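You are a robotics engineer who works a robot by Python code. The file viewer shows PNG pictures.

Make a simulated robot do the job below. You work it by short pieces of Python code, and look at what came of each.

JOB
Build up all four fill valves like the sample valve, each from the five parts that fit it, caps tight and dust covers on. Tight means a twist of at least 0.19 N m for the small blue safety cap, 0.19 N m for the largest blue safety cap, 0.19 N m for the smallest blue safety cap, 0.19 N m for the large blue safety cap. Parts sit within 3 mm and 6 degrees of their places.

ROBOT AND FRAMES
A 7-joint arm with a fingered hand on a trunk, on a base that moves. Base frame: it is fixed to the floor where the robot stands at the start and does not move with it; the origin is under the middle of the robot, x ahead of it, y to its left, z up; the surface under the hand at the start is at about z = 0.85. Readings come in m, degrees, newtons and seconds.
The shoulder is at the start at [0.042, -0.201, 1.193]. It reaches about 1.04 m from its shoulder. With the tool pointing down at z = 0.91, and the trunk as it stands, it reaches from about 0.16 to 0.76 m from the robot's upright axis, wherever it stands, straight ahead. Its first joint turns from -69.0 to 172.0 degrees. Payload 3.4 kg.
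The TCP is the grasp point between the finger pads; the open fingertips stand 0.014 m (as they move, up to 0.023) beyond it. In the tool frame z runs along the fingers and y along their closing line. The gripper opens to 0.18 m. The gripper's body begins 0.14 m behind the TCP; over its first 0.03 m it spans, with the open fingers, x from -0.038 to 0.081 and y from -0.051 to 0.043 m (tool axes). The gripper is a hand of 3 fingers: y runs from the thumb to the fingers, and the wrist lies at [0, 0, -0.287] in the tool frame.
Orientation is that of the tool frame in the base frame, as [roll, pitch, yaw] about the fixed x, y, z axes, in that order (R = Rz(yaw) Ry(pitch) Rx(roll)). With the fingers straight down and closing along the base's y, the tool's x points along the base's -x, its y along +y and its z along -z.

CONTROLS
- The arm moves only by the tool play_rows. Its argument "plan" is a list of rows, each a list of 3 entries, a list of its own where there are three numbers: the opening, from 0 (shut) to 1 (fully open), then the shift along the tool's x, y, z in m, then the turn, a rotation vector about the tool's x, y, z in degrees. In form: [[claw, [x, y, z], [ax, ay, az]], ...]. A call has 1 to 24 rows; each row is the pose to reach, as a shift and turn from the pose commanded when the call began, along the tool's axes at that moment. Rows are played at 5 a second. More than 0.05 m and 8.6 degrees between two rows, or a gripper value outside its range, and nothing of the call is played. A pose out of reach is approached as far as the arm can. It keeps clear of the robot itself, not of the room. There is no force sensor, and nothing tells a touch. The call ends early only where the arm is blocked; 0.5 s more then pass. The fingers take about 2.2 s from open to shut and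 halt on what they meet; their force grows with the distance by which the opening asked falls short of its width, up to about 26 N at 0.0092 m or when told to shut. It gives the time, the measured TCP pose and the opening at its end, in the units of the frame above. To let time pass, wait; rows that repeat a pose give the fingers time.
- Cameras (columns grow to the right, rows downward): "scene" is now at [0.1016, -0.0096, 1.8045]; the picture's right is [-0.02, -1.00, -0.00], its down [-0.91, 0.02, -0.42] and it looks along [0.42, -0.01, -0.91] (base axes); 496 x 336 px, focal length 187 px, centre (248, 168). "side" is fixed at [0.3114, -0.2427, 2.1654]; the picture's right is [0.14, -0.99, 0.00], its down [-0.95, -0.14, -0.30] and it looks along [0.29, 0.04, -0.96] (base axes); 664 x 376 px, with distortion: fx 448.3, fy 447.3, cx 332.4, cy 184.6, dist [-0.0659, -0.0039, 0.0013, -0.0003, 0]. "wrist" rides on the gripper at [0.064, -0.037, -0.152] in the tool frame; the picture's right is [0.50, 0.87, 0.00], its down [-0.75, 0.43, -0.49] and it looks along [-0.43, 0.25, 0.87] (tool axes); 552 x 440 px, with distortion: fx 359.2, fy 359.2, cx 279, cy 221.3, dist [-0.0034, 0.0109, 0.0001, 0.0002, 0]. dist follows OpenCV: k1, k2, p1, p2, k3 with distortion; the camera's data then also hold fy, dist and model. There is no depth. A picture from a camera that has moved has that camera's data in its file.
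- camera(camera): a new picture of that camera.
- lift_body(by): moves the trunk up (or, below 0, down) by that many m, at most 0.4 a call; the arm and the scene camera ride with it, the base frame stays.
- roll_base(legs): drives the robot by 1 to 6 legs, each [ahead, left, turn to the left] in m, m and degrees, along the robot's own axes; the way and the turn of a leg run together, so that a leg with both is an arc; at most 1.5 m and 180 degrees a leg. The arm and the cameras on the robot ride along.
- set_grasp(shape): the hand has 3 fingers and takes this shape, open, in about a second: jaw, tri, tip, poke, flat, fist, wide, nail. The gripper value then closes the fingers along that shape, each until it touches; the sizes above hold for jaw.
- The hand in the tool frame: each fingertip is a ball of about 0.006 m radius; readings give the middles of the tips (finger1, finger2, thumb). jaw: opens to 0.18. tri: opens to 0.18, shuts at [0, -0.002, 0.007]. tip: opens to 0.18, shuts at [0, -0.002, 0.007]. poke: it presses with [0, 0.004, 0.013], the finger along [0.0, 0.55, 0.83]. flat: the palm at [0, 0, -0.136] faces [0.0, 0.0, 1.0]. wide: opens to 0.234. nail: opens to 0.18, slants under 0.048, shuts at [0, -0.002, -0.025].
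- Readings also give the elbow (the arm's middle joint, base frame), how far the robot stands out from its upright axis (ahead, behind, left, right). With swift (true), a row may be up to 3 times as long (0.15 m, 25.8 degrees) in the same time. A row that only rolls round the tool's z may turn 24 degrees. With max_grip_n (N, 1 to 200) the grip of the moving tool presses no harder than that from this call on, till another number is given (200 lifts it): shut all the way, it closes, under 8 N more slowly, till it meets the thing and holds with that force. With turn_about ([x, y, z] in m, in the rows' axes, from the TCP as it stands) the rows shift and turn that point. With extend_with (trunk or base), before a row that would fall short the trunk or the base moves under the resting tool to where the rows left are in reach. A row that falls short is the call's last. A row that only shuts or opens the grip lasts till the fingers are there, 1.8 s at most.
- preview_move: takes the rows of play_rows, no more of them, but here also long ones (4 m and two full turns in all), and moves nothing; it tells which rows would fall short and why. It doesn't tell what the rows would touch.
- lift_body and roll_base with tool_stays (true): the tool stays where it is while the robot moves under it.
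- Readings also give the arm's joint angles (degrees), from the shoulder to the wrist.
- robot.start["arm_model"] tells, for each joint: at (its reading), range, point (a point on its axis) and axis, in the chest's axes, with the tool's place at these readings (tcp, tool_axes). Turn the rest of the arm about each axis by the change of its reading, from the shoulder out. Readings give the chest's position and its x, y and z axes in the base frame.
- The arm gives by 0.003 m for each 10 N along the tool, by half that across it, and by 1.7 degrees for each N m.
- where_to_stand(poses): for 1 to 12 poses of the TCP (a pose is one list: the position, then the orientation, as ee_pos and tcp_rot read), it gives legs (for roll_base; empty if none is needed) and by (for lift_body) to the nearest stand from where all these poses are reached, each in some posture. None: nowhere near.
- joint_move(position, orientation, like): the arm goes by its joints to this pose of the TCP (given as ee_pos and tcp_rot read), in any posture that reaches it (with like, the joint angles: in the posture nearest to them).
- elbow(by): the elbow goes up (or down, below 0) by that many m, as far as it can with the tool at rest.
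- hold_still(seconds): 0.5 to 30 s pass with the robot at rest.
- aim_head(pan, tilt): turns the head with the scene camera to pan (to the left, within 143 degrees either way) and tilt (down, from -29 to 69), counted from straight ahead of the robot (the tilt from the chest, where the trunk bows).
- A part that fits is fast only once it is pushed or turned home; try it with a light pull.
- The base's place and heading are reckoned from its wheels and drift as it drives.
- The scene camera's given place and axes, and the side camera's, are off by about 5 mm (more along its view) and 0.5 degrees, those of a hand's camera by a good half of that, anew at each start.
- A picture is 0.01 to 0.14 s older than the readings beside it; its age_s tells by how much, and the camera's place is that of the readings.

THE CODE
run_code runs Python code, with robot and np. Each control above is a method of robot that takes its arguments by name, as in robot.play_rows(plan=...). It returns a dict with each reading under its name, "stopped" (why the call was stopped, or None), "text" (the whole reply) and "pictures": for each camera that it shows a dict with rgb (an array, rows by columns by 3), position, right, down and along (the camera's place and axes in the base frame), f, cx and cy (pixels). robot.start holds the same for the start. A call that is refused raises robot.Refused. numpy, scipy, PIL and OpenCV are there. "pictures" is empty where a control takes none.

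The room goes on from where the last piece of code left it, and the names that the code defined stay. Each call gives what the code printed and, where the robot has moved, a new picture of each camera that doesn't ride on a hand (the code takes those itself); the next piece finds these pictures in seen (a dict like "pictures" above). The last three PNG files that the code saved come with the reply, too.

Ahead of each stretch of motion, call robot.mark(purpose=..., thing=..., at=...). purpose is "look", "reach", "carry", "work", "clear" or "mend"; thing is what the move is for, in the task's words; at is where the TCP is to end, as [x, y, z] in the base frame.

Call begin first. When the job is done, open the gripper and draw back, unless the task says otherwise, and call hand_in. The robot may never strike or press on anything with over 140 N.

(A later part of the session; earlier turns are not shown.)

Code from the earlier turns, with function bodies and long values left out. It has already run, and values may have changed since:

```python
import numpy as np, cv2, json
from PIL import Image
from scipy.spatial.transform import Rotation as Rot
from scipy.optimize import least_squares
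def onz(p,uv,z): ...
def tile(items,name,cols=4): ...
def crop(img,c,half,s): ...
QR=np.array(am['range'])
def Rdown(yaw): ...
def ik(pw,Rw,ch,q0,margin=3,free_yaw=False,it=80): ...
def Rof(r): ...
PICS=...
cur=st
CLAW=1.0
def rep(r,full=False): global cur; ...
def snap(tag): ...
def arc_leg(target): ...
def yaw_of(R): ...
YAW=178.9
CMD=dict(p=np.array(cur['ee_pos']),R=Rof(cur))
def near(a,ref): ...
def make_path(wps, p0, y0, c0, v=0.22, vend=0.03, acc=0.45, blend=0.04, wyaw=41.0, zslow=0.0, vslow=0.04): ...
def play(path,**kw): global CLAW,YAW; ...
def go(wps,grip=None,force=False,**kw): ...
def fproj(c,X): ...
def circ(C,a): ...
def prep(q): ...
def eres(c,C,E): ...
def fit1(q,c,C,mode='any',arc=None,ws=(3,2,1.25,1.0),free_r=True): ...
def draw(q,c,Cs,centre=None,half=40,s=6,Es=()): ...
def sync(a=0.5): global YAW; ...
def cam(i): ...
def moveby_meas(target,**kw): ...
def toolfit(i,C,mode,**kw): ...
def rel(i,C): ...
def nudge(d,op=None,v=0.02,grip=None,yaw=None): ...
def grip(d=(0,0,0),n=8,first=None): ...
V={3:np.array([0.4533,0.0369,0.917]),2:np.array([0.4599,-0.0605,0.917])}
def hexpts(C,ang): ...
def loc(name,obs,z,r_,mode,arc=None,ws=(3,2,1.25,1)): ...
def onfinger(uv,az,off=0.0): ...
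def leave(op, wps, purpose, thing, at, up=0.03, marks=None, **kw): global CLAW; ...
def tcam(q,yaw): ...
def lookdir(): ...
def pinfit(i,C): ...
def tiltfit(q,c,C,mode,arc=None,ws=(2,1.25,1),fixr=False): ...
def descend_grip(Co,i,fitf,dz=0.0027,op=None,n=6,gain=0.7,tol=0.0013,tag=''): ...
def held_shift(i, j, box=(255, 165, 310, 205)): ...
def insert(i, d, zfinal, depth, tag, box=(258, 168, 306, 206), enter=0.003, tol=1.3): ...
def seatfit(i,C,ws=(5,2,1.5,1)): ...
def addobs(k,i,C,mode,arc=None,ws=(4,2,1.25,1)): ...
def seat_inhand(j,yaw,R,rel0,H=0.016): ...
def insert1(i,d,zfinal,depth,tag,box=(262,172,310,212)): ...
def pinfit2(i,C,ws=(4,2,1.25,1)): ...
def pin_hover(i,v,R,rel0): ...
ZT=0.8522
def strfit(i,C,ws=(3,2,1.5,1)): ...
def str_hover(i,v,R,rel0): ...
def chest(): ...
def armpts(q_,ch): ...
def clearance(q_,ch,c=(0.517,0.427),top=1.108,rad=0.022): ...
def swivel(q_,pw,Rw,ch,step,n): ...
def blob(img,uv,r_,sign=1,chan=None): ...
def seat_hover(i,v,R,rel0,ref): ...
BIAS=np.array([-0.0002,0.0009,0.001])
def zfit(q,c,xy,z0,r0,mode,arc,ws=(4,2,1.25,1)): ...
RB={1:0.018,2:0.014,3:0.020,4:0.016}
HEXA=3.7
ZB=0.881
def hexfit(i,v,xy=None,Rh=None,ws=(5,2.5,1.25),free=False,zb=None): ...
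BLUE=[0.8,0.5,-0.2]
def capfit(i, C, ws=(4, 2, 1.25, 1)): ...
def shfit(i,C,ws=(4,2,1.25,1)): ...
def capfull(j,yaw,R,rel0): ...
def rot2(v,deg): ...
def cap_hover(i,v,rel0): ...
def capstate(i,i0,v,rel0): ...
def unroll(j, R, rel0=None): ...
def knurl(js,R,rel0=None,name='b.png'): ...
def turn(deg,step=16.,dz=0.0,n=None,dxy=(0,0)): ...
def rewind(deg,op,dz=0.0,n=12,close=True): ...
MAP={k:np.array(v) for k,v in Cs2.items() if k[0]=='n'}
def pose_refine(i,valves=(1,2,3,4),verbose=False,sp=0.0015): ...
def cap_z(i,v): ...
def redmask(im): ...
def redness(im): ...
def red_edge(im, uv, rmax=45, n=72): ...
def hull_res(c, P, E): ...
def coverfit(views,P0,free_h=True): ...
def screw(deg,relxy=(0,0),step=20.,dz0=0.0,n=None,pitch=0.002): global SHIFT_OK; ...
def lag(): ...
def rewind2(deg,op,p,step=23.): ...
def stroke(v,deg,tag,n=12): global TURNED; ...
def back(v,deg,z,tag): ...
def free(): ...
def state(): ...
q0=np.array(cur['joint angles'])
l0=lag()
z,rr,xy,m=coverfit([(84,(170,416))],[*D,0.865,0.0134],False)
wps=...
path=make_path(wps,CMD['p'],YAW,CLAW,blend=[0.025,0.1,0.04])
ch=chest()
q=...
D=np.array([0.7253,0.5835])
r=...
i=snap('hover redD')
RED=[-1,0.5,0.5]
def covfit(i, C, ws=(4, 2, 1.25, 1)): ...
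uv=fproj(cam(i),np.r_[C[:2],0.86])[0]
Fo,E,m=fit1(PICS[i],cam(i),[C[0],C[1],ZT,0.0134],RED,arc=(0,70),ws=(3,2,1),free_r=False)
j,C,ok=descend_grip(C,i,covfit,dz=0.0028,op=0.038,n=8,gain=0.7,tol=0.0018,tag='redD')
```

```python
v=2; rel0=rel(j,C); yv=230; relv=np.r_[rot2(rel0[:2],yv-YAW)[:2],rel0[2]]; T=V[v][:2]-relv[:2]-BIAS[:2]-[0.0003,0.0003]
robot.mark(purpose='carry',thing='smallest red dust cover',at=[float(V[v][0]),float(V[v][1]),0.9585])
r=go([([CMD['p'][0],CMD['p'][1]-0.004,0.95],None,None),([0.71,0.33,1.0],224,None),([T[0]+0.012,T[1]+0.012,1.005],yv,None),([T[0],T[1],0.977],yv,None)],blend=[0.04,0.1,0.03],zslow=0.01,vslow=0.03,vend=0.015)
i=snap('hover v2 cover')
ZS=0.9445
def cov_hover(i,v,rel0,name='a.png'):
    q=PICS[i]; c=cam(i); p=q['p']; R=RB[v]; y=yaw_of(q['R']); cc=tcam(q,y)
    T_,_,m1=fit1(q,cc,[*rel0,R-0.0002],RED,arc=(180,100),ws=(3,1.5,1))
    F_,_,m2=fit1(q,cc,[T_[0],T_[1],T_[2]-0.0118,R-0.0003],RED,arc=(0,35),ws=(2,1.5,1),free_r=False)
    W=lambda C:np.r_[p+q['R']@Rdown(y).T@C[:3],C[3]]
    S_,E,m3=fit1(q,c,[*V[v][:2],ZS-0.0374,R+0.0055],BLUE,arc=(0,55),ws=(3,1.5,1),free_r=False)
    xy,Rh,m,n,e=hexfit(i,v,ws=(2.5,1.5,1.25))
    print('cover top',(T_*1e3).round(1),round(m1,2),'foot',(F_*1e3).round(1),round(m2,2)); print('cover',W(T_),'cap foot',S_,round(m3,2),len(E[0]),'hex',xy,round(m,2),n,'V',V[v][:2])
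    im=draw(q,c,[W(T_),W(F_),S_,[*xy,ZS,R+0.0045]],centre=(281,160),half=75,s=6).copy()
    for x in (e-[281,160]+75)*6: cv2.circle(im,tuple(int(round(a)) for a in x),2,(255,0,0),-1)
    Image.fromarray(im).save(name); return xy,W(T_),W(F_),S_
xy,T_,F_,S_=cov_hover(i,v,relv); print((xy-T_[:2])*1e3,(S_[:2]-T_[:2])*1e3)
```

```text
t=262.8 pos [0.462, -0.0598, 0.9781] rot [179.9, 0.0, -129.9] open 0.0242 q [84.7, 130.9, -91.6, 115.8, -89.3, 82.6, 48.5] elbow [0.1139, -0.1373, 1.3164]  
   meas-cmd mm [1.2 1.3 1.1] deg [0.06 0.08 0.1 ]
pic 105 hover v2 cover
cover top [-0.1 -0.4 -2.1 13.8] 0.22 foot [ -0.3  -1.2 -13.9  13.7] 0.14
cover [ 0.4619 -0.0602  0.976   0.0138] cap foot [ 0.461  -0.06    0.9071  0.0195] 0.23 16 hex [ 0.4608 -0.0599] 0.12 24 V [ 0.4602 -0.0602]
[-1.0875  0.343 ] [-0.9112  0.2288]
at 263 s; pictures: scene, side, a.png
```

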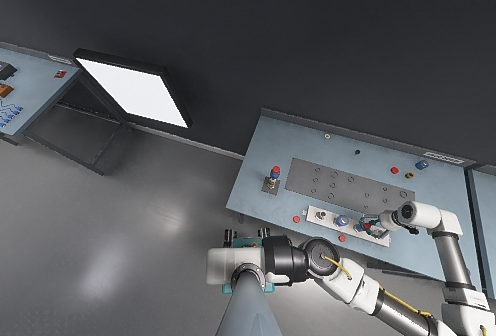

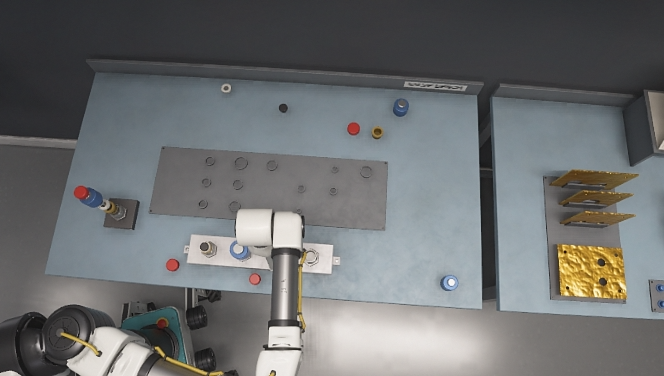

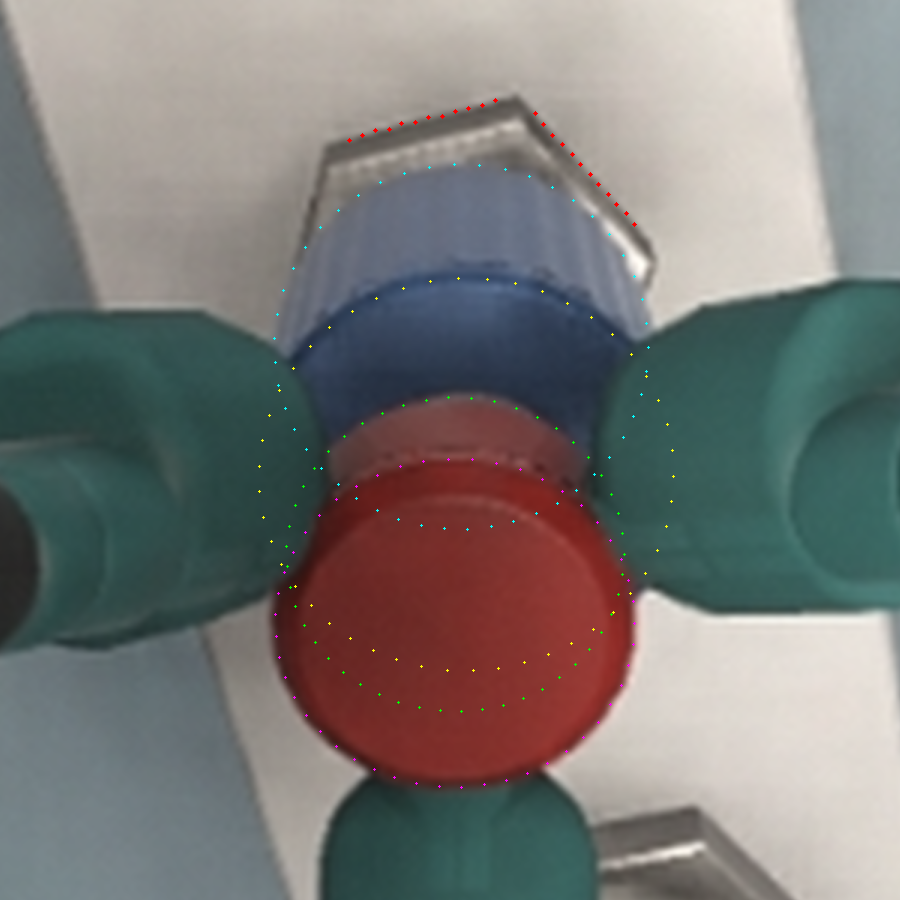

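```python
ih=i; p=CMD['p'][:2]+[-0.0009,0.0004]
r=go([([p[0],p[1],0.971],None,None),([p[0],p[1],0.9574],None,None)],grip=20,v=0.025,vend=0.012,blend=0.002)
i=snap('on v2 cover'); print(held_shift(ih,i,(255,175,307,220)),r['fingertips'])
xy,T_,F_,S_=cov_hover(i,v,relv)
```

```text
t=264.2 pos [0.4601, -0.0584, 0.9597] rot [-180.0, 0.0, -129.9] open 0.0251 q [85.7, 130.6, -95.1, 115.7, -91.2, 80.4, 48.7] elbow [0.1177, -0.1409, 1.31]  
   meas-cmd mm [0.2 2.3 2.3] deg [-0.  -0.   0.1]
pic 106 on v2 cover
(array([-0.5 ,  1.75]), 0.83) [[0.0143, 0.0072, 0.0061], [-0.0142, 0.0089, 0.0069], [-0.0002, -0.017, 0.0055]]
cover top [ 0.3  0.4 -2.1 14. ] 0.19 foot [  0.2  -0.2 -13.9  13.7] 0.15
cover [ 0.4604 -0.058   0.9576  0.014 ] cap foot [ 0.461  -0.0609  0.9071  0.0195] 0.28 17 hex [ 0.4603 -0.0593] 0.12 24 V [ 0.4602 -0.0602]
at 264 s; pictures: scene, side, a.png
```

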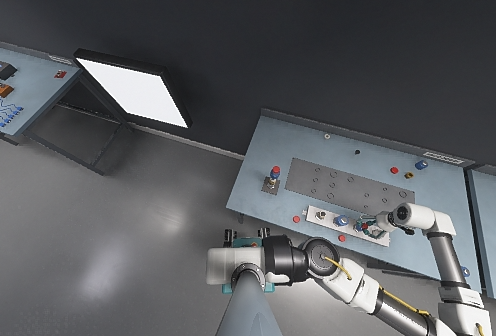

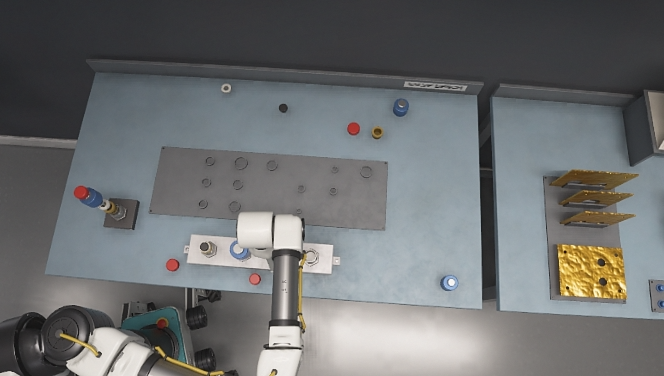

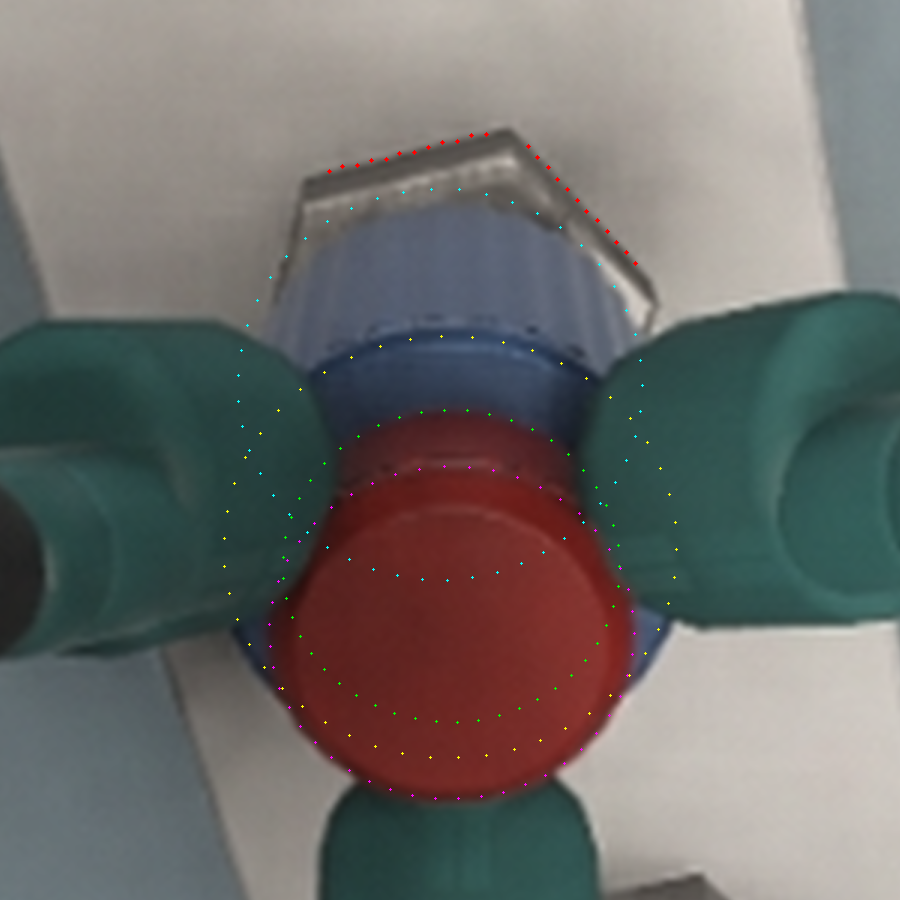

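```python
def cov_z(i,v,z0=0.958):
    # height of the cover's top edge if it is on the valve's axis (axis from the hexagon in the same picture)
    q=PICS[i]; c=cam(i); R=RB[v]; xy,Rh,m,n,e=hexfit(i,v,ws=(2.5,1.5,1.25))
    if m>0.2 or np.linalg.norm(xy-V[v][:2])>0.0025: print('  (hex doubtful)',xy,m); xy=V[v][:2]
    T_,E,m1=fit1(q,c,[*xy,z0,R-0.0002],RED,arc=(180,100),ws=(4,2,1.25,1))
    o=least_squares(lambda x:eres(c,[xy[0]+x[1]*1e-3*c['right'][0],xy[1]+x[1]*1e-3*c['right'][1],z0+x[0]*1e-3,R-0.0002],E),[0.,0.],loss='cauchy',f_scale=0.3).x
    F_,E2,m2=fit1(q,c,[*xy,z0+o[0]*1e-3-0.0118,R-0.0003],RED,arc=(0,35),ws=(3,1.5,1),free_r=False)
    o2=least_squares(lambda x:eres(c,[*xy,F_[2]+x[0]*1e-3,R-0.0003],E2),[0.],loss='cauchy',f_scale=0.3).x if len(E2[0])>3 else [np.nan]
    print('  cover edge z %.4f side %.1f mm, foot z %.4f, TCP %.4f'%(z0+o[0]*1e-3,o[1],F_[2]+o2[0]*1e-3,q['p'][2])); return z0+o[0]*1e-3
cov_z(i,v)
robot.mark(purpose='work',thing='smallest red dust cover',at=[float(V[v][0]),float(V[v][1]),0.955])
r=go([([p[0],p[1]-0.0006,0.950],None,None)],v=0.015,vend=0.01)
i=snap('press v2 cover'); print(held_shift(ih,i,(255,175,307,220)),r['fingertips']); cov_z(i,v)
tile([crop(PICS[k]['pic']['rgb'],(281,165),70,5) for k in (i-1,i)],'a.png',2)
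```

```text
cover edge z 0.9602 side 0.1 mm, foot z 0.9479, TCP 0.9597
t=265.1 pos [0.4592, -0.0599, 0.9584] rot [-179.9, 0.3, -130.0] open 0.0257 q [85.7, 130.6, -95.6, 115.4, -91.2, 79.8, 48.6] elbow [0.1177, -0.1409, 1.31]  
   meas-cmd mm [-0.7  1.4  8.4] deg [ 0.17 -0.27 -0.  ]
pic 107 press v2 cover
(array([-1.  ,  2.25]), 0.76) [[0.0143, 0.0072, 0.0061], [-0.0139, 0.0094, 0.0062], [-0.0002, -0.017, 0.0055]]
  cover edge z 0.9587 side 0.1 mm, foot z 0.9457, TCP 0.9584
at 265 s; pictures: scene, side, a.png
```

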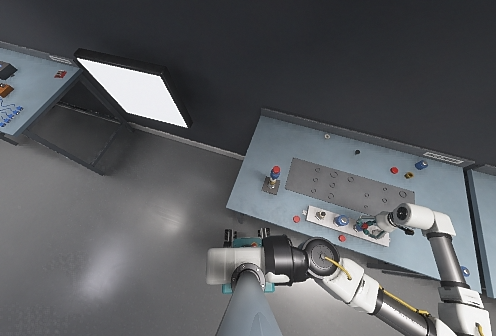

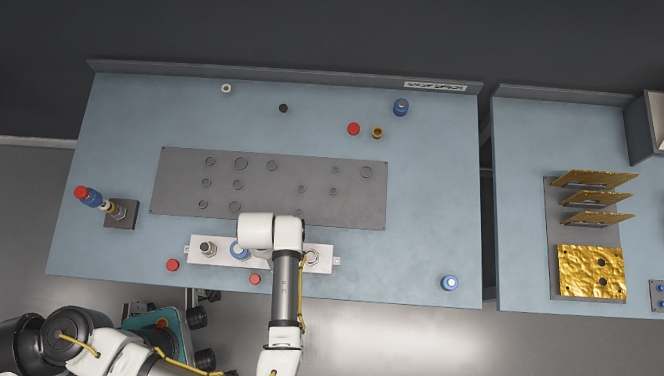

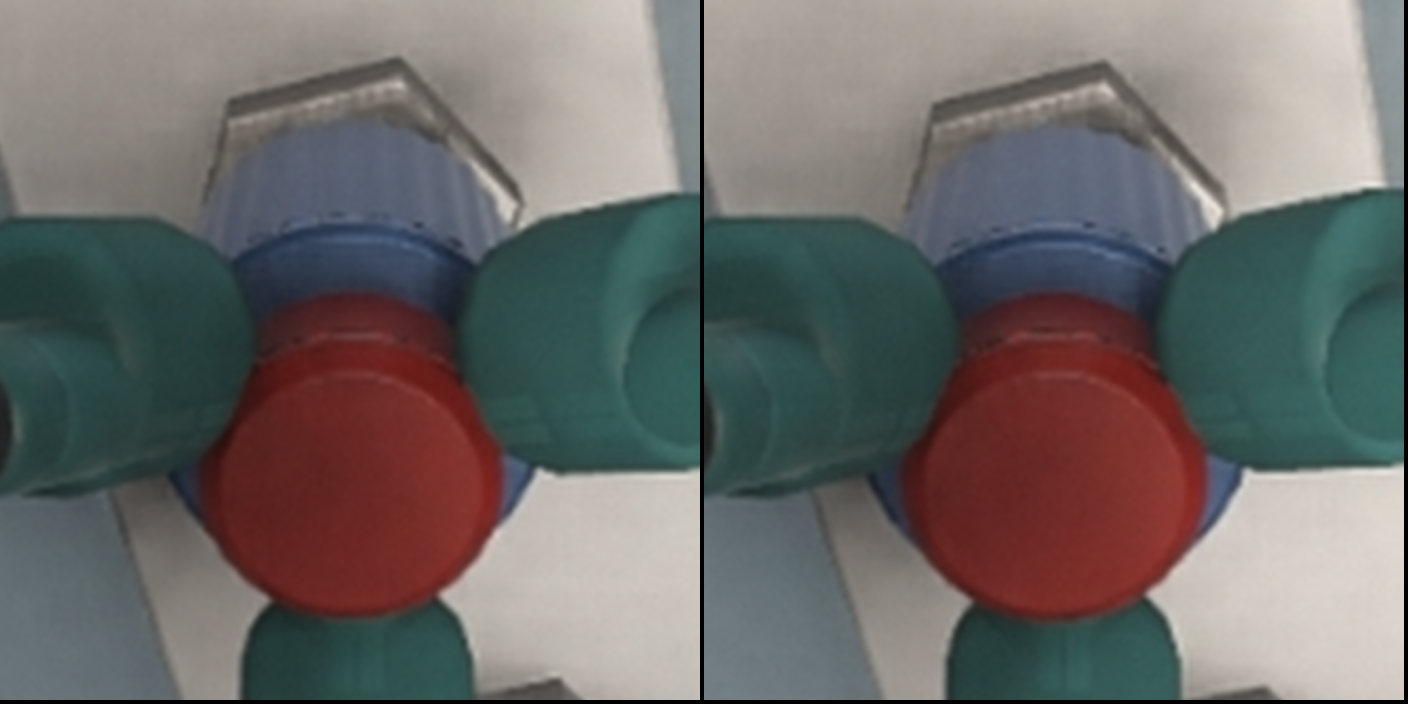

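```python
r=go([([CMD['p'][0],CMD['p'][1],0.9465],None,None)],v=0.012,vend=0.01)
i=snap('press v2 cover 2'); print(held_shift(ih,i,(255,175,307,220)),r['fingertips']); cov_z(i,v)
def prof(k,x0=272,x1=290,y0=105,y1=225):
    a=PICS[k]['pic']['rgb'][y0:y1,x0:x1].astype(float).mean(1); return a
tile([crop(PICS[k]['pic']['rgb'],(281,165),70,5) for k in (i-1,i)],'a.png',2)
```

```text
t=265.6 pos [0.4592, -0.06, 0.9583] rot [-179.8, 0.4, -130.0] open 0.0262 q [85.7, 130.6, -95.7, 115.2, -91.2, 79.6, 48.3] elbow [0.1176, -0.1378, 1.3119]  
   meas-cmd mm [-0.7  1.3 11.8] deg [ 0.18 -0.41 -0.  ]
pic 108 press v2 cover 2
(array([-1. ,  2.5]), 0.77) [[0.0143, 0.0072, 0.0061], [-0.0139, 0.0094, 0.0062], [-0.0002, -0.017, 0.0055]]
  cover edge z 0.9588 side 0.2 mm, foot z 0.9457, TCP 0.9583
at 266 s; pictures: scene, side, a.png
```

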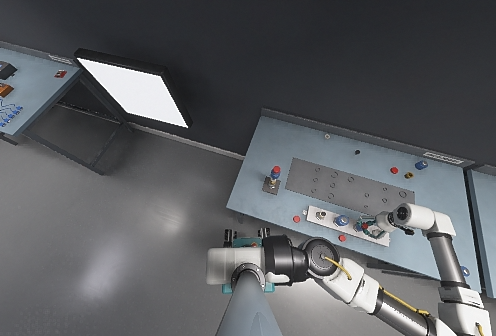

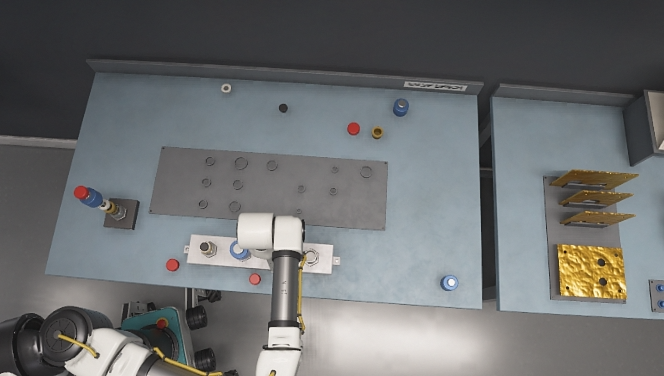

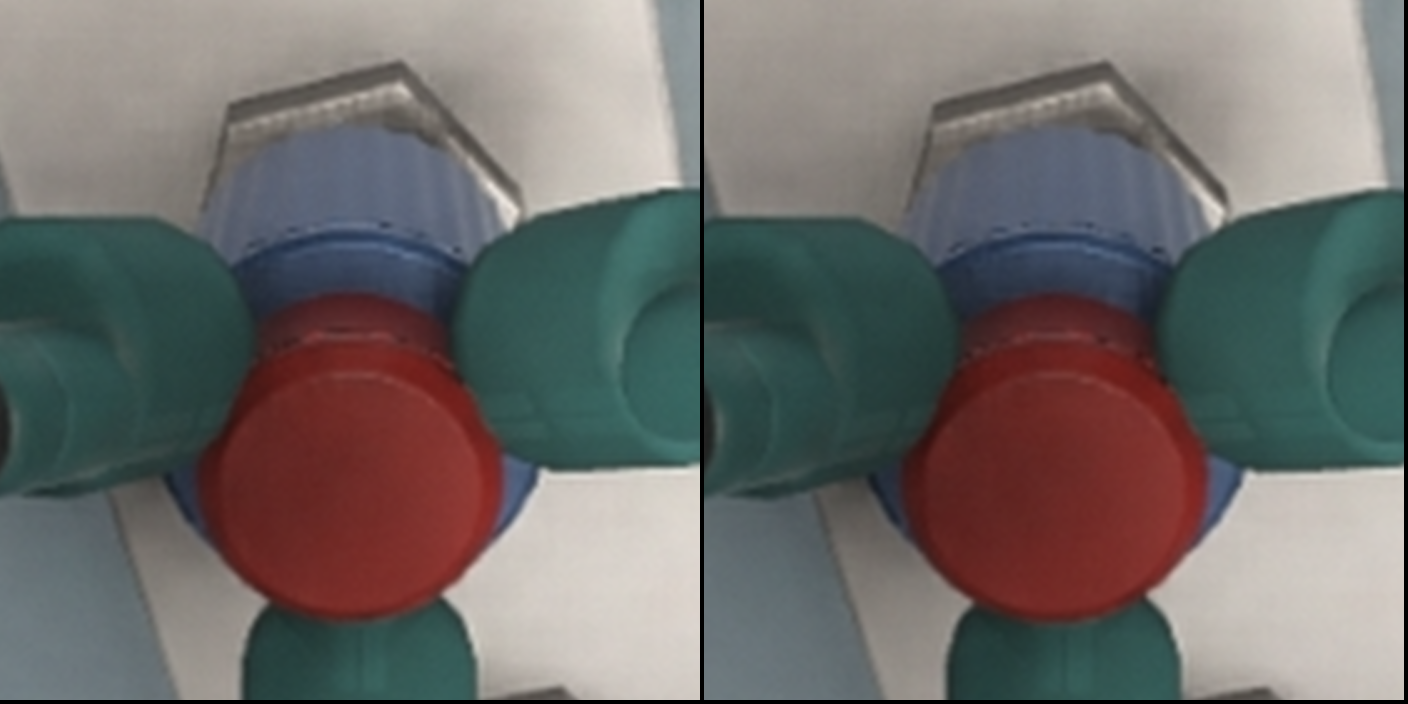

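```python
r=go([([CMD['p'][0],CMD['p'][1],0.9572],None,None)],v=0.04,vend=0.02)
ia=snap('eased v2 cover'); print(r['fingertips']); cov_z(ia,v)
r=go([([CMD['p'][0],CMD['p'][1],0.9625],None,None)],grip=2,v=0.012,vend=0.01)
i=snap('pull v2 cover'); print(r['fingertips']); cov_z(i,v)
tile([crop(PICS[k]['pic']['rgb'],(281,165),70,5) for k in (ia,i)],'a.png',2)
```

```text
t=266.3 pos [0.4595, -0.059, 0.9595] rot [179.8, 0.1, -130.2] open 0.0258 q [85.3, 130.6, -95.2, 115.5, -91.0, 79.9, 48.6] elbow [0.1155, -0.139, 1.3094]  
   meas-cmd mm [-0.4  2.3  2.3] deg [ 0.21  0.09 -0.2 ]
pic 109 eased v2 cover
[[0.0143, 0.0072, 0.0061], [-0.0139, 0.0094, 0.0062], [-0.0002, -0.017, 0.0055]]
  cover edge z 0.9592 side -0.1 mm, foot z 0.9458, TCP 0.9595
t=267.3 pos [0.4594, -0.0596, 0.961] rot [179.9, 0.0, -130.0] open 0.0242 q [85.8, 130.8, -94.8, 116.0, -91.1, 80.8, 48.9] elbow [0.1133, -0.139, 1.3113]  
   meas-cmd mm [-0.5  1.7 -1.5] deg [0.06 0.08 0.  ]
pic 110 pull v2 cover
[[0.0162, 0.0094, 0.0071], [-0.0148, 0.0097, 0.0071], [0.0001, -0.0192, 0.0063]]
  cover edge z 0.9588 side 0.1 mm, foot z 0.9457, TCP 0.9610
at 267 s; pictures: scene, side, a.png
```

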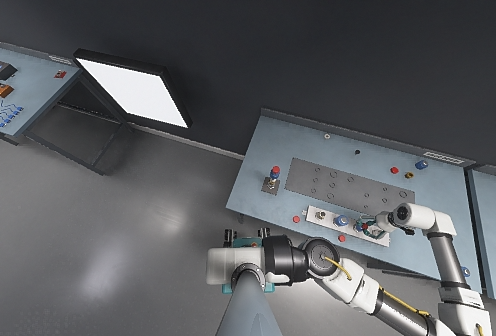

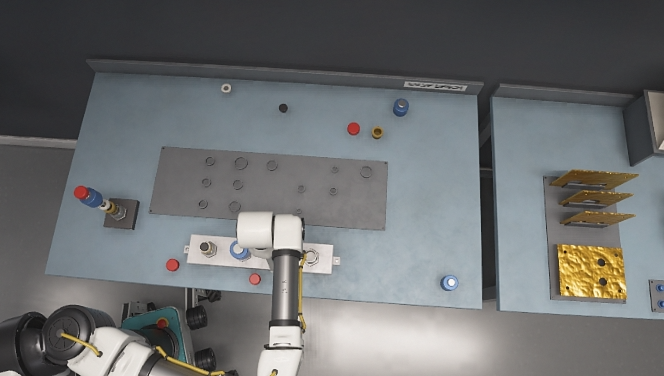

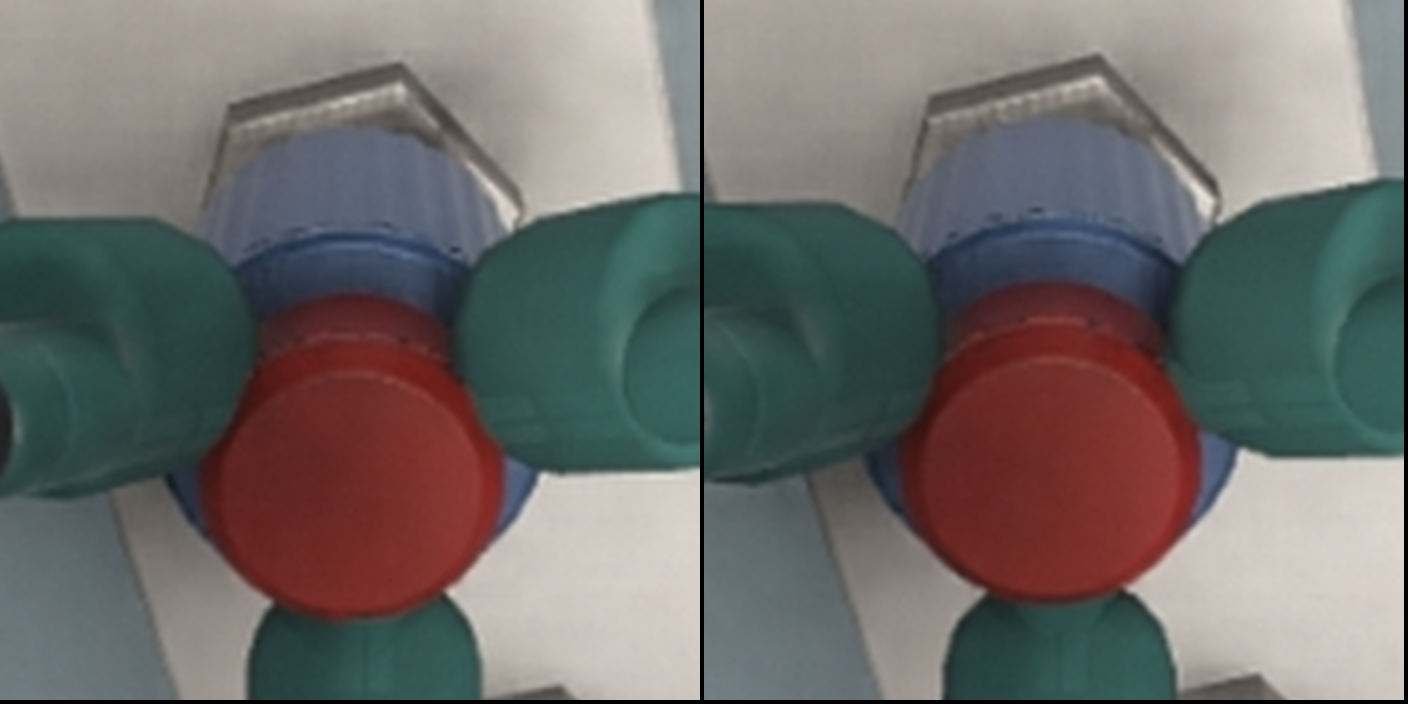

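```python
sc=seen['scene']; im=crop(sc['rgb'],(255,245),55,9).copy()
x,y,h=cur['robot x, y, heading']
def loc2w(P,st): return np.c_[np.array([rot2(np.array(p[:2]),st[2])[:2] for p in P])+st[:2],[p[2] for p in P]]
box=loc2w([(0.289,0.264,0.05),(0.289,-0.264,0.05),(-0.291,-0.264,0.05),(-0.291,0.264,0.05)],np.array([x,y,h]))
u=(fproj(sc,box)-[255,245]+55)*9
cv2.polylines(im,[u.astype(np.int32)],True,(255,0,255),1)
for P in ([0.34,0.595,0],[0.34,0.595,0.4],[0.34,0.595,0.8]):
    cv2.circle(im,tuple(((fproj(sc,np.array(P))[0]-[255,245]+55)*9).astype(int)),4,(0,255,0),-1)
Image.fromarray(im).save('a.png')
Image.fromarray(crop(seen['side']['rgb'],(165,310),66,7)).save('b.png')
print(QR)
def chest_at(st,z):
    R=Rot.from_euler('z',st[2],degrees=True).as_matrix(); R0=Rot.from_euler('z',h,degrees=True).as_matrix(); c0=chest()
    return (np.r_[st[:2],0]+R@R0.T@(c0[0]-[x,y,0])+[0,0,z],R@R0.T@c0[1])
TM=dict(bushA=(0.888,-0.306,0.885),ringC=(0.979,0.205,0.872),pinD=(0.928,0.003,0.88),v1=(0.4668,-0.158,0.927),v1h=(0.4668,-0.158,1.0))
for st in ([0.155,0.232,33],[0.15,0.22,38],[0.16,0.25,30],[0.14,0.24,40]):
    c=chest_at(np.array(st),0); print(st)
    for k,P in TM.items():
        q,e=ik(P,Rdown(260),c,np.array([88,90,-92,90,-92,85,30.])); print('  ',k,q.round(0),round(e,4))
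```

```text
[[ -66.  170.]
 [ -23.  147.]
 [-147.  147.]
 [   2.  144.]
 [-164.  164.]
 [-115.  115.]
 [-172.  172.]]
[0.155, 0.232, 33]
   bushA [  75.   81. -106.   28.  -63.   74.  -14.] 0.0
   ringC [ 80.  39. -93.  26. -85.  78.  30.] 0.0001
   pinD [ 80.  68. -96.  54. -84.  75.  27.] 0.0
   v1 [  71.  144. -102.  131.  -94.   62.   29.] 0.0001
   v1h [ 88. 144. -91. 132. -91.  89.  31.] 0.0216
[0.15, 0.22, 38]
   bushA [  79.   88. -114.   32.  -59.   71.  -13.] 0.0
   ringC [ 80.  46. -94.  31. -84.  77.  33.] 0.0
   pinD [ 80.  75. -97.  56. -83.  74.  29.] 0.0
   v1 [  42.  144. -102.  132.  -84.   33.   28.] 0.0001
   v1h [ 88. 144. -92. 132. -92.  91.  37.] 0.0448
[0.16, 0.25, 30]
   bushA [  73.   75. -103.   21.  -63.   76.  -18.] 0.0002
   ringC [ 80.  36. -93.  25. -85.  78.  28.] 0.0001
   pinD [ 80.  66. -96.  52. -84.  75.  25.] 0.0
   v1 [  83.  144. -103.  130.  -97.   72.   26.] 0.0001
   v1h [ 93. 144. -91. 131. -92.  92.  27.] 0.0113
[0.14, 0.24, 40]
   bushA [  75.   85. -123.   22.  -44.   72.  -21.] 0.0001
   ringC [ 79.  50. -94.  31. -83.  77.  30.] 0.0002
   pinD [ 80.  77. -98.  54. -81.  73.  25.] 0.0
   v1 [  32.  144. -106.  129.  -69.   22.   13.] 0.0
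   v1h [ 79. 144. -93. 127. -89.  84.  33.] 0.0568
at 267 s; pictures: a.png, b.png
```

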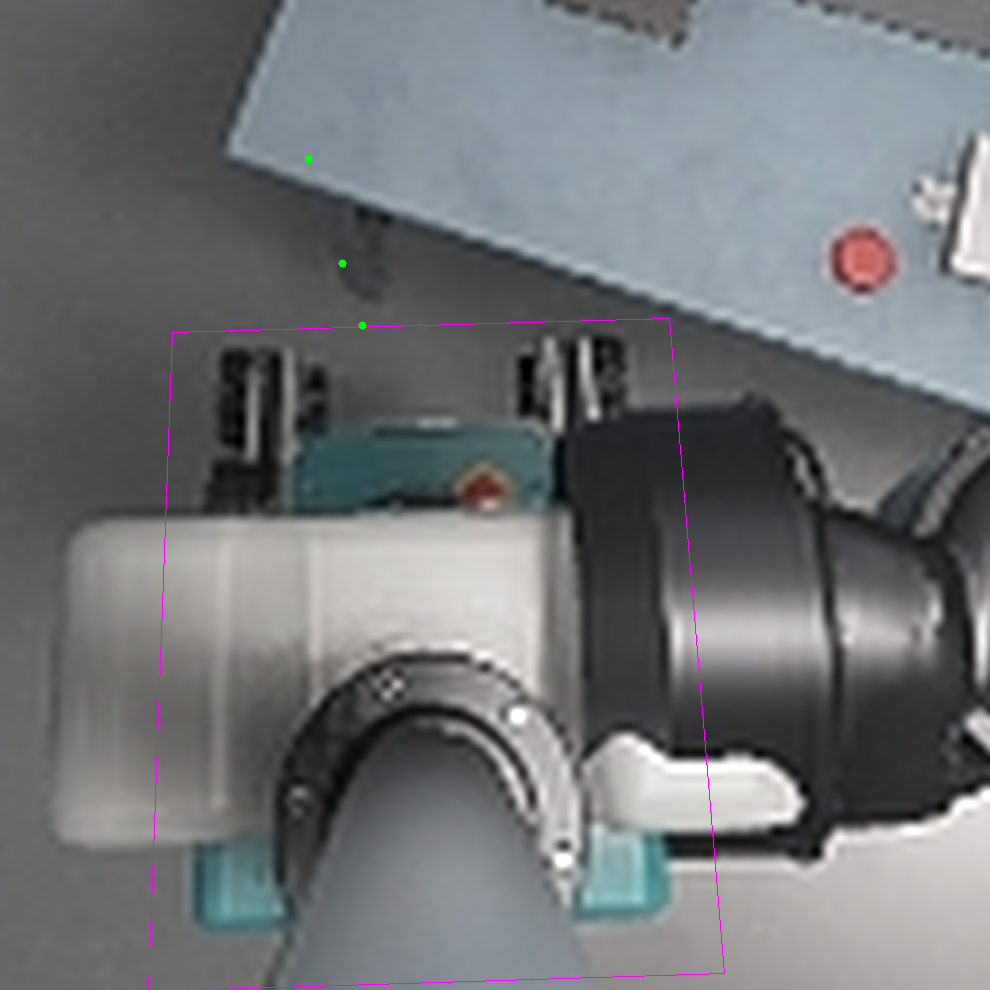

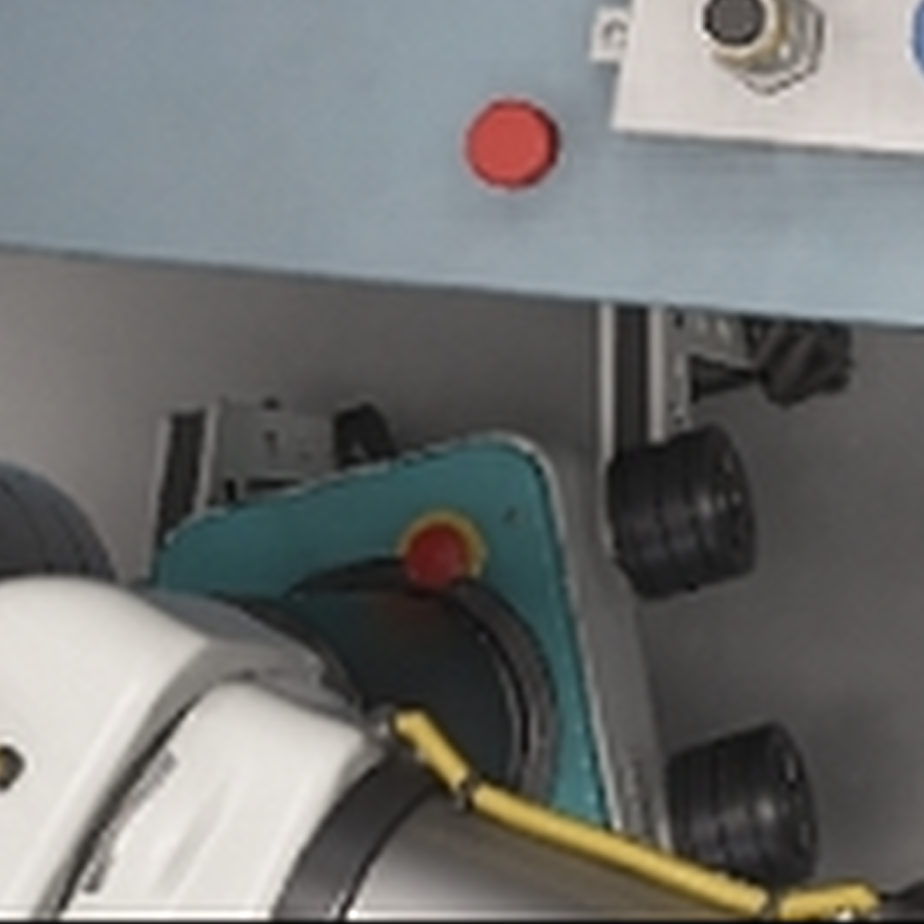

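```python
LEG=np.array([0.385,0.595]); LEGR=np.array([0.45,-0.61])
FOOT=[(-0.29,0.18,-0.264,0.264),(0.18,0.28,0.09,0.22),(0.18,0.28,-0.22,-0.09)]
def legclear(st,L=LEG):
    p=rot2(L-st[:2],-st[2])[:2]
    return min(np.hypot(max(a-p[0],0,p[0]-b),max(c-p[1],0,p[1]-d)) for a,b,c,d in FOOT)-0.03
def edgeclear(st): return (0.353-0.075*st[1]-st[0])/np.hypot(1,0.075)
res=[]
for hh in (14,17,20,23,26,29):
  for yy in np.arange(0.18,0.34,0.02):
    for ec in (0.13,0.145):
        st=np.array([0.353-0.075*yy-ec,yy,hh]); lc=legclear(st)
        if lc<0.025: continue
        c=chest_at(st,0); Q={};E=0
        for k,P in TM.items():
            q,e=ik(P,Rdown(260),c,np.array([88,90,-92,90,-92,85,30.])); Q[k]=q; E=max(E,e)
        if E<0.001: res.append((min(min(Q['bushA'][3],Q['ringC'][3])-10,147-Q['v1h'][1],147-Q['v1'][1],144-Q['v1h'][3]),st.round(3),round(lc,3),ec,Q['bushA'][3].round(),Q['ringC'][3].round(),Q['v1h'][[1,3]].round()))
res.sort(key=lambda a:-a[0])
for a in res[:14]: print(a)
print(legclear(np.array([x,y,h])),edgeclear(np.array([x,y,h])))
```

```text
(np.float64(8.224323692416675), array([ 0.205,  0.24 , 17.   ]), np.float64(0.037), 0.13, np.float64(33.0), np.float64(23.0), array([132., 136.]))
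(np.float64(6.723615165390925), array([ 0.191,  0.22 , 20.   ]), np.float64(0.043), 0.145, np.float64(35.0), np.float64(17.0), array([133., 137.]))
(np.float64(6.176904124796749), array([ 0.191,  0.22 , 23.   ]), np.float64(0.037), 0.145, np.float64(38.0), np.float64(26.0), array([138., 138.]))
(np.float64(6.161065631063035), array([ 0.203,  0.26 , 14.   ]), np.float64(0.031), 0.13, np.float64(21.0), np.float64(16.0), array([128., 132.]))
(np.float64(5.631044330218373), array([ 0.206,  0.22 , 17.   ]), np.float64(0.056), 0.13, np.float64(38.0), np.float64(21.0), array([130., 138.]))
(np.float64(5.002543148398928), array([ 0.206,  0.22 , 20.   ]), np.float64(0.043), 0.13, np.float64(41.0), np.float64(28.0), array([136., 139.]))
(np.float64(4.525811454048494), array([ 0.206,  0.22 , 23.   ]), np.float64(0.033), 0.13, np.float64(44.0), np.float64(34.0), array([141., 139.]))
(np.float64(3.6219266966885755), array([ 0.193,  0.2  , 23.   ]), np.float64(0.056), 0.145, np.float64(43.0), np.float64(23.0), array([136., 140.]))
(np.float64(3.3663276140846676), array([ 0.191,  0.22 , 26.   ]), np.float64(0.037), 0.145, np.float64(41.0), np.float64(32.0), array([144., 138.]))
(np.float64(3.2629603440866255), array([ 0.193,  0.2  , 20.   ]), np.float64(0.063), 0.145, np.float64(40.0), np.float64(13.0), array([131., 140.]))
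(np.float64(3.256219023038362), array([ 0.205,  0.24 , 14.   ]), np.float64(0.051), 0.13, np.float64(29.0), np.float64(13.0), array([127., 135.]))
(np.float64(3.1643911693325038), array([ 0.208,  0.2  , 17.   ]), np.float64(0.076), 0.13, np.float64(43.0), np.float64(17.0), array([128., 141.]))
(np.float64(3.155396582143993), array([ 0.193,  0.2  , 26.   ]), np.float64(0.053), 0.145, np.float64(45.0), np.float64(30.0), array([142., 141.]))
(np.float64(-1.7091677319127463), array([ 0.206,  0.22 , 14.   ]), np.float64(0.071), 0.13, np.float64(35.0), np.float64(8.0), array([125., 138.]))
0.04317623096486849 0.22671575610141528
at 267 s; pictures: none, as the robot has not moved
```

```python
print(onz(sc,np.array([[240.9,223.1],[238.3,222.0],[243.0,222.5],[227.5,228.7],[264.5,227.3]]),0.0), onz(sc,np.array([[227.5,228.7],[264.5,227.3]]),0.06))
M=np.array([0.195,0.225,21.]); s0=np.array([x,y,h])
for mid in (None,[0.135,0.27,22.]):
    pts=[s0,M] if mid is None else [s0,np.array(mid),M]
    print([round(legclear(a+(b-a)*t),3) for a,b in zip(pts[:-1],pts[1:]) for t in np.linspace(0,1,8)])
print(arc_leg(M))
```

```text
[[0.3693 0.6013 0.    ]
 [0.3692 0.6294 0.    ]
 [0.3825 0.5844 0.    ]
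 [0.2707 0.7014 0.    ]
 [0.4207 0.372  0.    ]] [[0.2666 0.6924 0.06  ]
 [0.4119 0.3734 0.06  ]]
[np.float64(0.043), np.float64(0.027), np.float64(0.023), np.float64(0.019), np.float64(0.015), np.float64(0.01), np.float64(0.013), np.float64(0.035)]
[np.float64(0.043), np.float64(0.035), np.float64(0.034), np.float64(0.036), np.float64(0.038), np.float64(0.04), np.float64(0.042), np.float64(0.044), np.float64(0.044), np.float64(0.037), np.float64(0.032), np.float64(0.028), np.float64(0.026), np.float64(0.027), np.float64(0.03), np.float64(0.035)]
[0.020027523534612332, -0.21429843878975724, -3.0000000000000004]
at 267 s; pictures: none, as the robot has not moved
```

```python
def leg_between(a,b):
    th=np.radians(b[2]-a[2]); d=rot2(np.array(b[:2])-a[:2],-a[2])[:2]
    if abs(th)>1e-4: d=np.linalg.solve(np.array([[np.sin(th),-(1-np.cos(th))],[1-np.cos(th),np.sin(th)]])/th,d)
    return [float(d[0]),float(d[1]),float(np.degrees(th))]
robot.mark(purpose='clear',thing='smallest red dust cover',at=[0.48,-0.07,1.02])
play(np.array([np.r_[CMD['p'],YAW,0.040/0.18]]),max_grip_n=6)
r=go([([CMD['p'][0],CMD['p'][1],1.0],None,0.046),([0.48,-0.07,1.02],None,0.05)],blend=0.02,vend=0.06)
i=snap('above v2 done')
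mid=np.array([0.14,0.262,22.]); legs=[leg_between(s0,mid),leg_between(mid,M)]; print(legs)
robot.mark(purpose='reach',thing='large brass strainer',at=[0.555,-0.28,1.02])
r=rep(robot.roll_base(legs=legs)); print(r['robot x, y, heading'])
def resync():
    global YAW
    CMD['p']=np.array(cur['ee_pos'],float)-BIAS; YAW=near(yaw_of(Rof(cur)),YAW); CMD['R']=Rof(cur)
CMD_old=(CMD['p'].copy(),YAW)
STAND=2
i2=snap('stand M')
tile([PICS[k]['pic']['rgb'] for k in (i,i2)],'a.png',2)
```

```text
t=268.5 pos [0.4583, -0.0581, 0.9621] rot [179.9, 0.0, -130.0] open 0.0408 q [85.8, 130.8, -94.6, 116.0, -91.0, 81.0, 48.9] elbow [0.1111, -0.1388, 1.3102]  
   meas-cmd mm [-1.6  3.2 -0.4] deg [0.06 0.08 0.  ]
t=269.9 pos [0.4801, -0.069, 1.0211] rot [179.9, 0.0, -130.0] open 0.0509 q [84.8, 128.8, -85.1, 112.5, -86.7, 88.7, 47.5] elbow [0.1297, -0.1412, 1.3194]  
   meas-cmd mm [0.1 1.  1.1] deg [0.06 0.08 0.  ]
pic 111 above v2 done
[[-0.018017025868043296, -0.15889972752848447, -2.0], [0.037612898246061725, -0.05458371028040786, -1.0]]
t=272.7 pos [0.5546, -0.2774, 1.0197] rot [179.7, 0.0, -132.9] open 0.051 q [84.8, 128.7, -85.2, 112.3, -86.7, 88.7, 47.5] elbow [0.2014, -0.3287, 1.3198]  
[0.1945, 0.2261, 20.6]
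pic 112 stand M
at 273 s; pictures: scene, side, a.png
```

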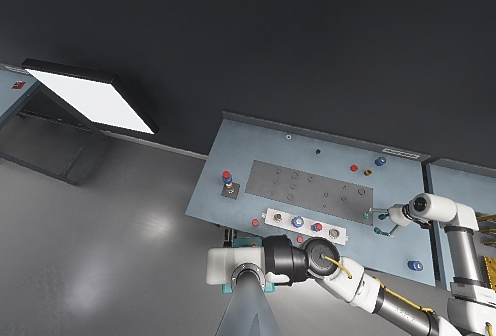

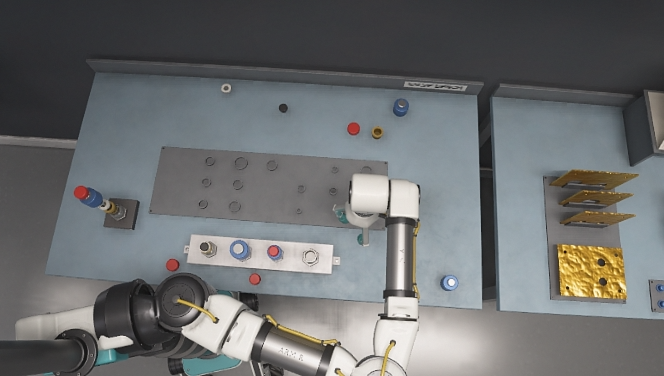

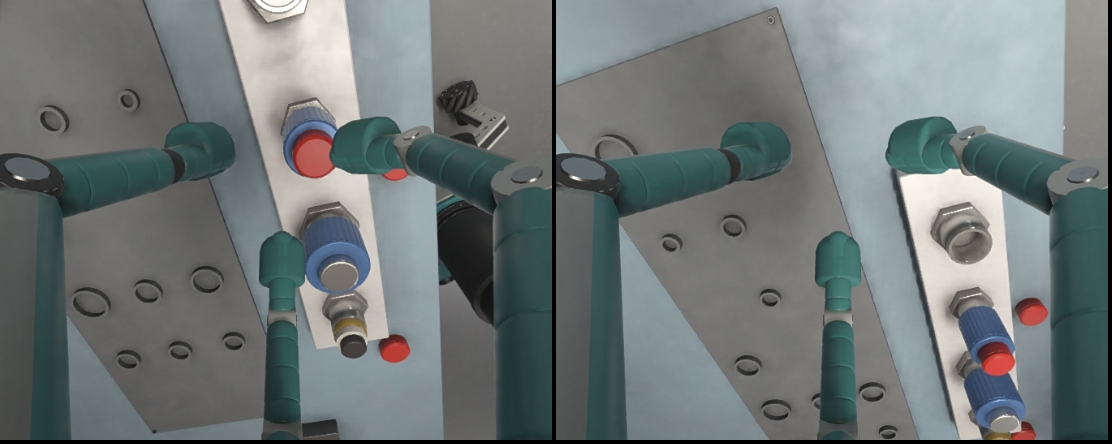

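```python
print(MAP, HEXA, ZB)
q=PICS[112]; c=cam(112); im=cv2.resize(q['pic']['rgb'],None,fx=2,fy=2,interpolation=cv2.INTER_CUBIC)
for k,C in MAP.items():
    for u in fproj(c,circ(C,np.linspace(0,6.28,24))): cv2.circle(im,tuple(((u+.5)*2-.5).round().astype(int)),1,(255,0,255),-1)
for v_ in V:
    for u in fproj(c,hexpts([*V[v_][:2],ZB,RB[v_]+0.008],HEXA)): cv2.circle(im,tuple(((u+.5)*2-.5).round().astype(int)),2,(0,255,0),-1)
Image.fromarray(im).save('a.png')
Image.fromarray(crop(q['pic']['rgb'],(428,335),55,9)).save('b.png')
```

```text
{'n1': array([0.5897, 0.0953, 0.8629, 0.0162]), 'n10': array([ 0.6794, -0.1933,  0.8622,  0.01  ]), 'n3': array([0.6601, 0.1003, 0.8624, 0.0141]), 'n4': array([0.6536, 0.1983, 0.8625, 0.0127]), 'n5': array([0.7301, 0.1049, 0.8623, 0.0193]), 'n6': array([0.724 , 0.203 , 0.8623, 0.0133]), 'n7': array([0.7363, 0.007 , 0.8623, 0.0153]), 'n8': array([ 0.6028, -0.0999,  0.8623,  0.0065]), 'n9': array([ 0.6728, -0.0953,  0.8622,  0.01  ])} 3.7 0.881
at 273 s; pictures: a.png, b.png
```

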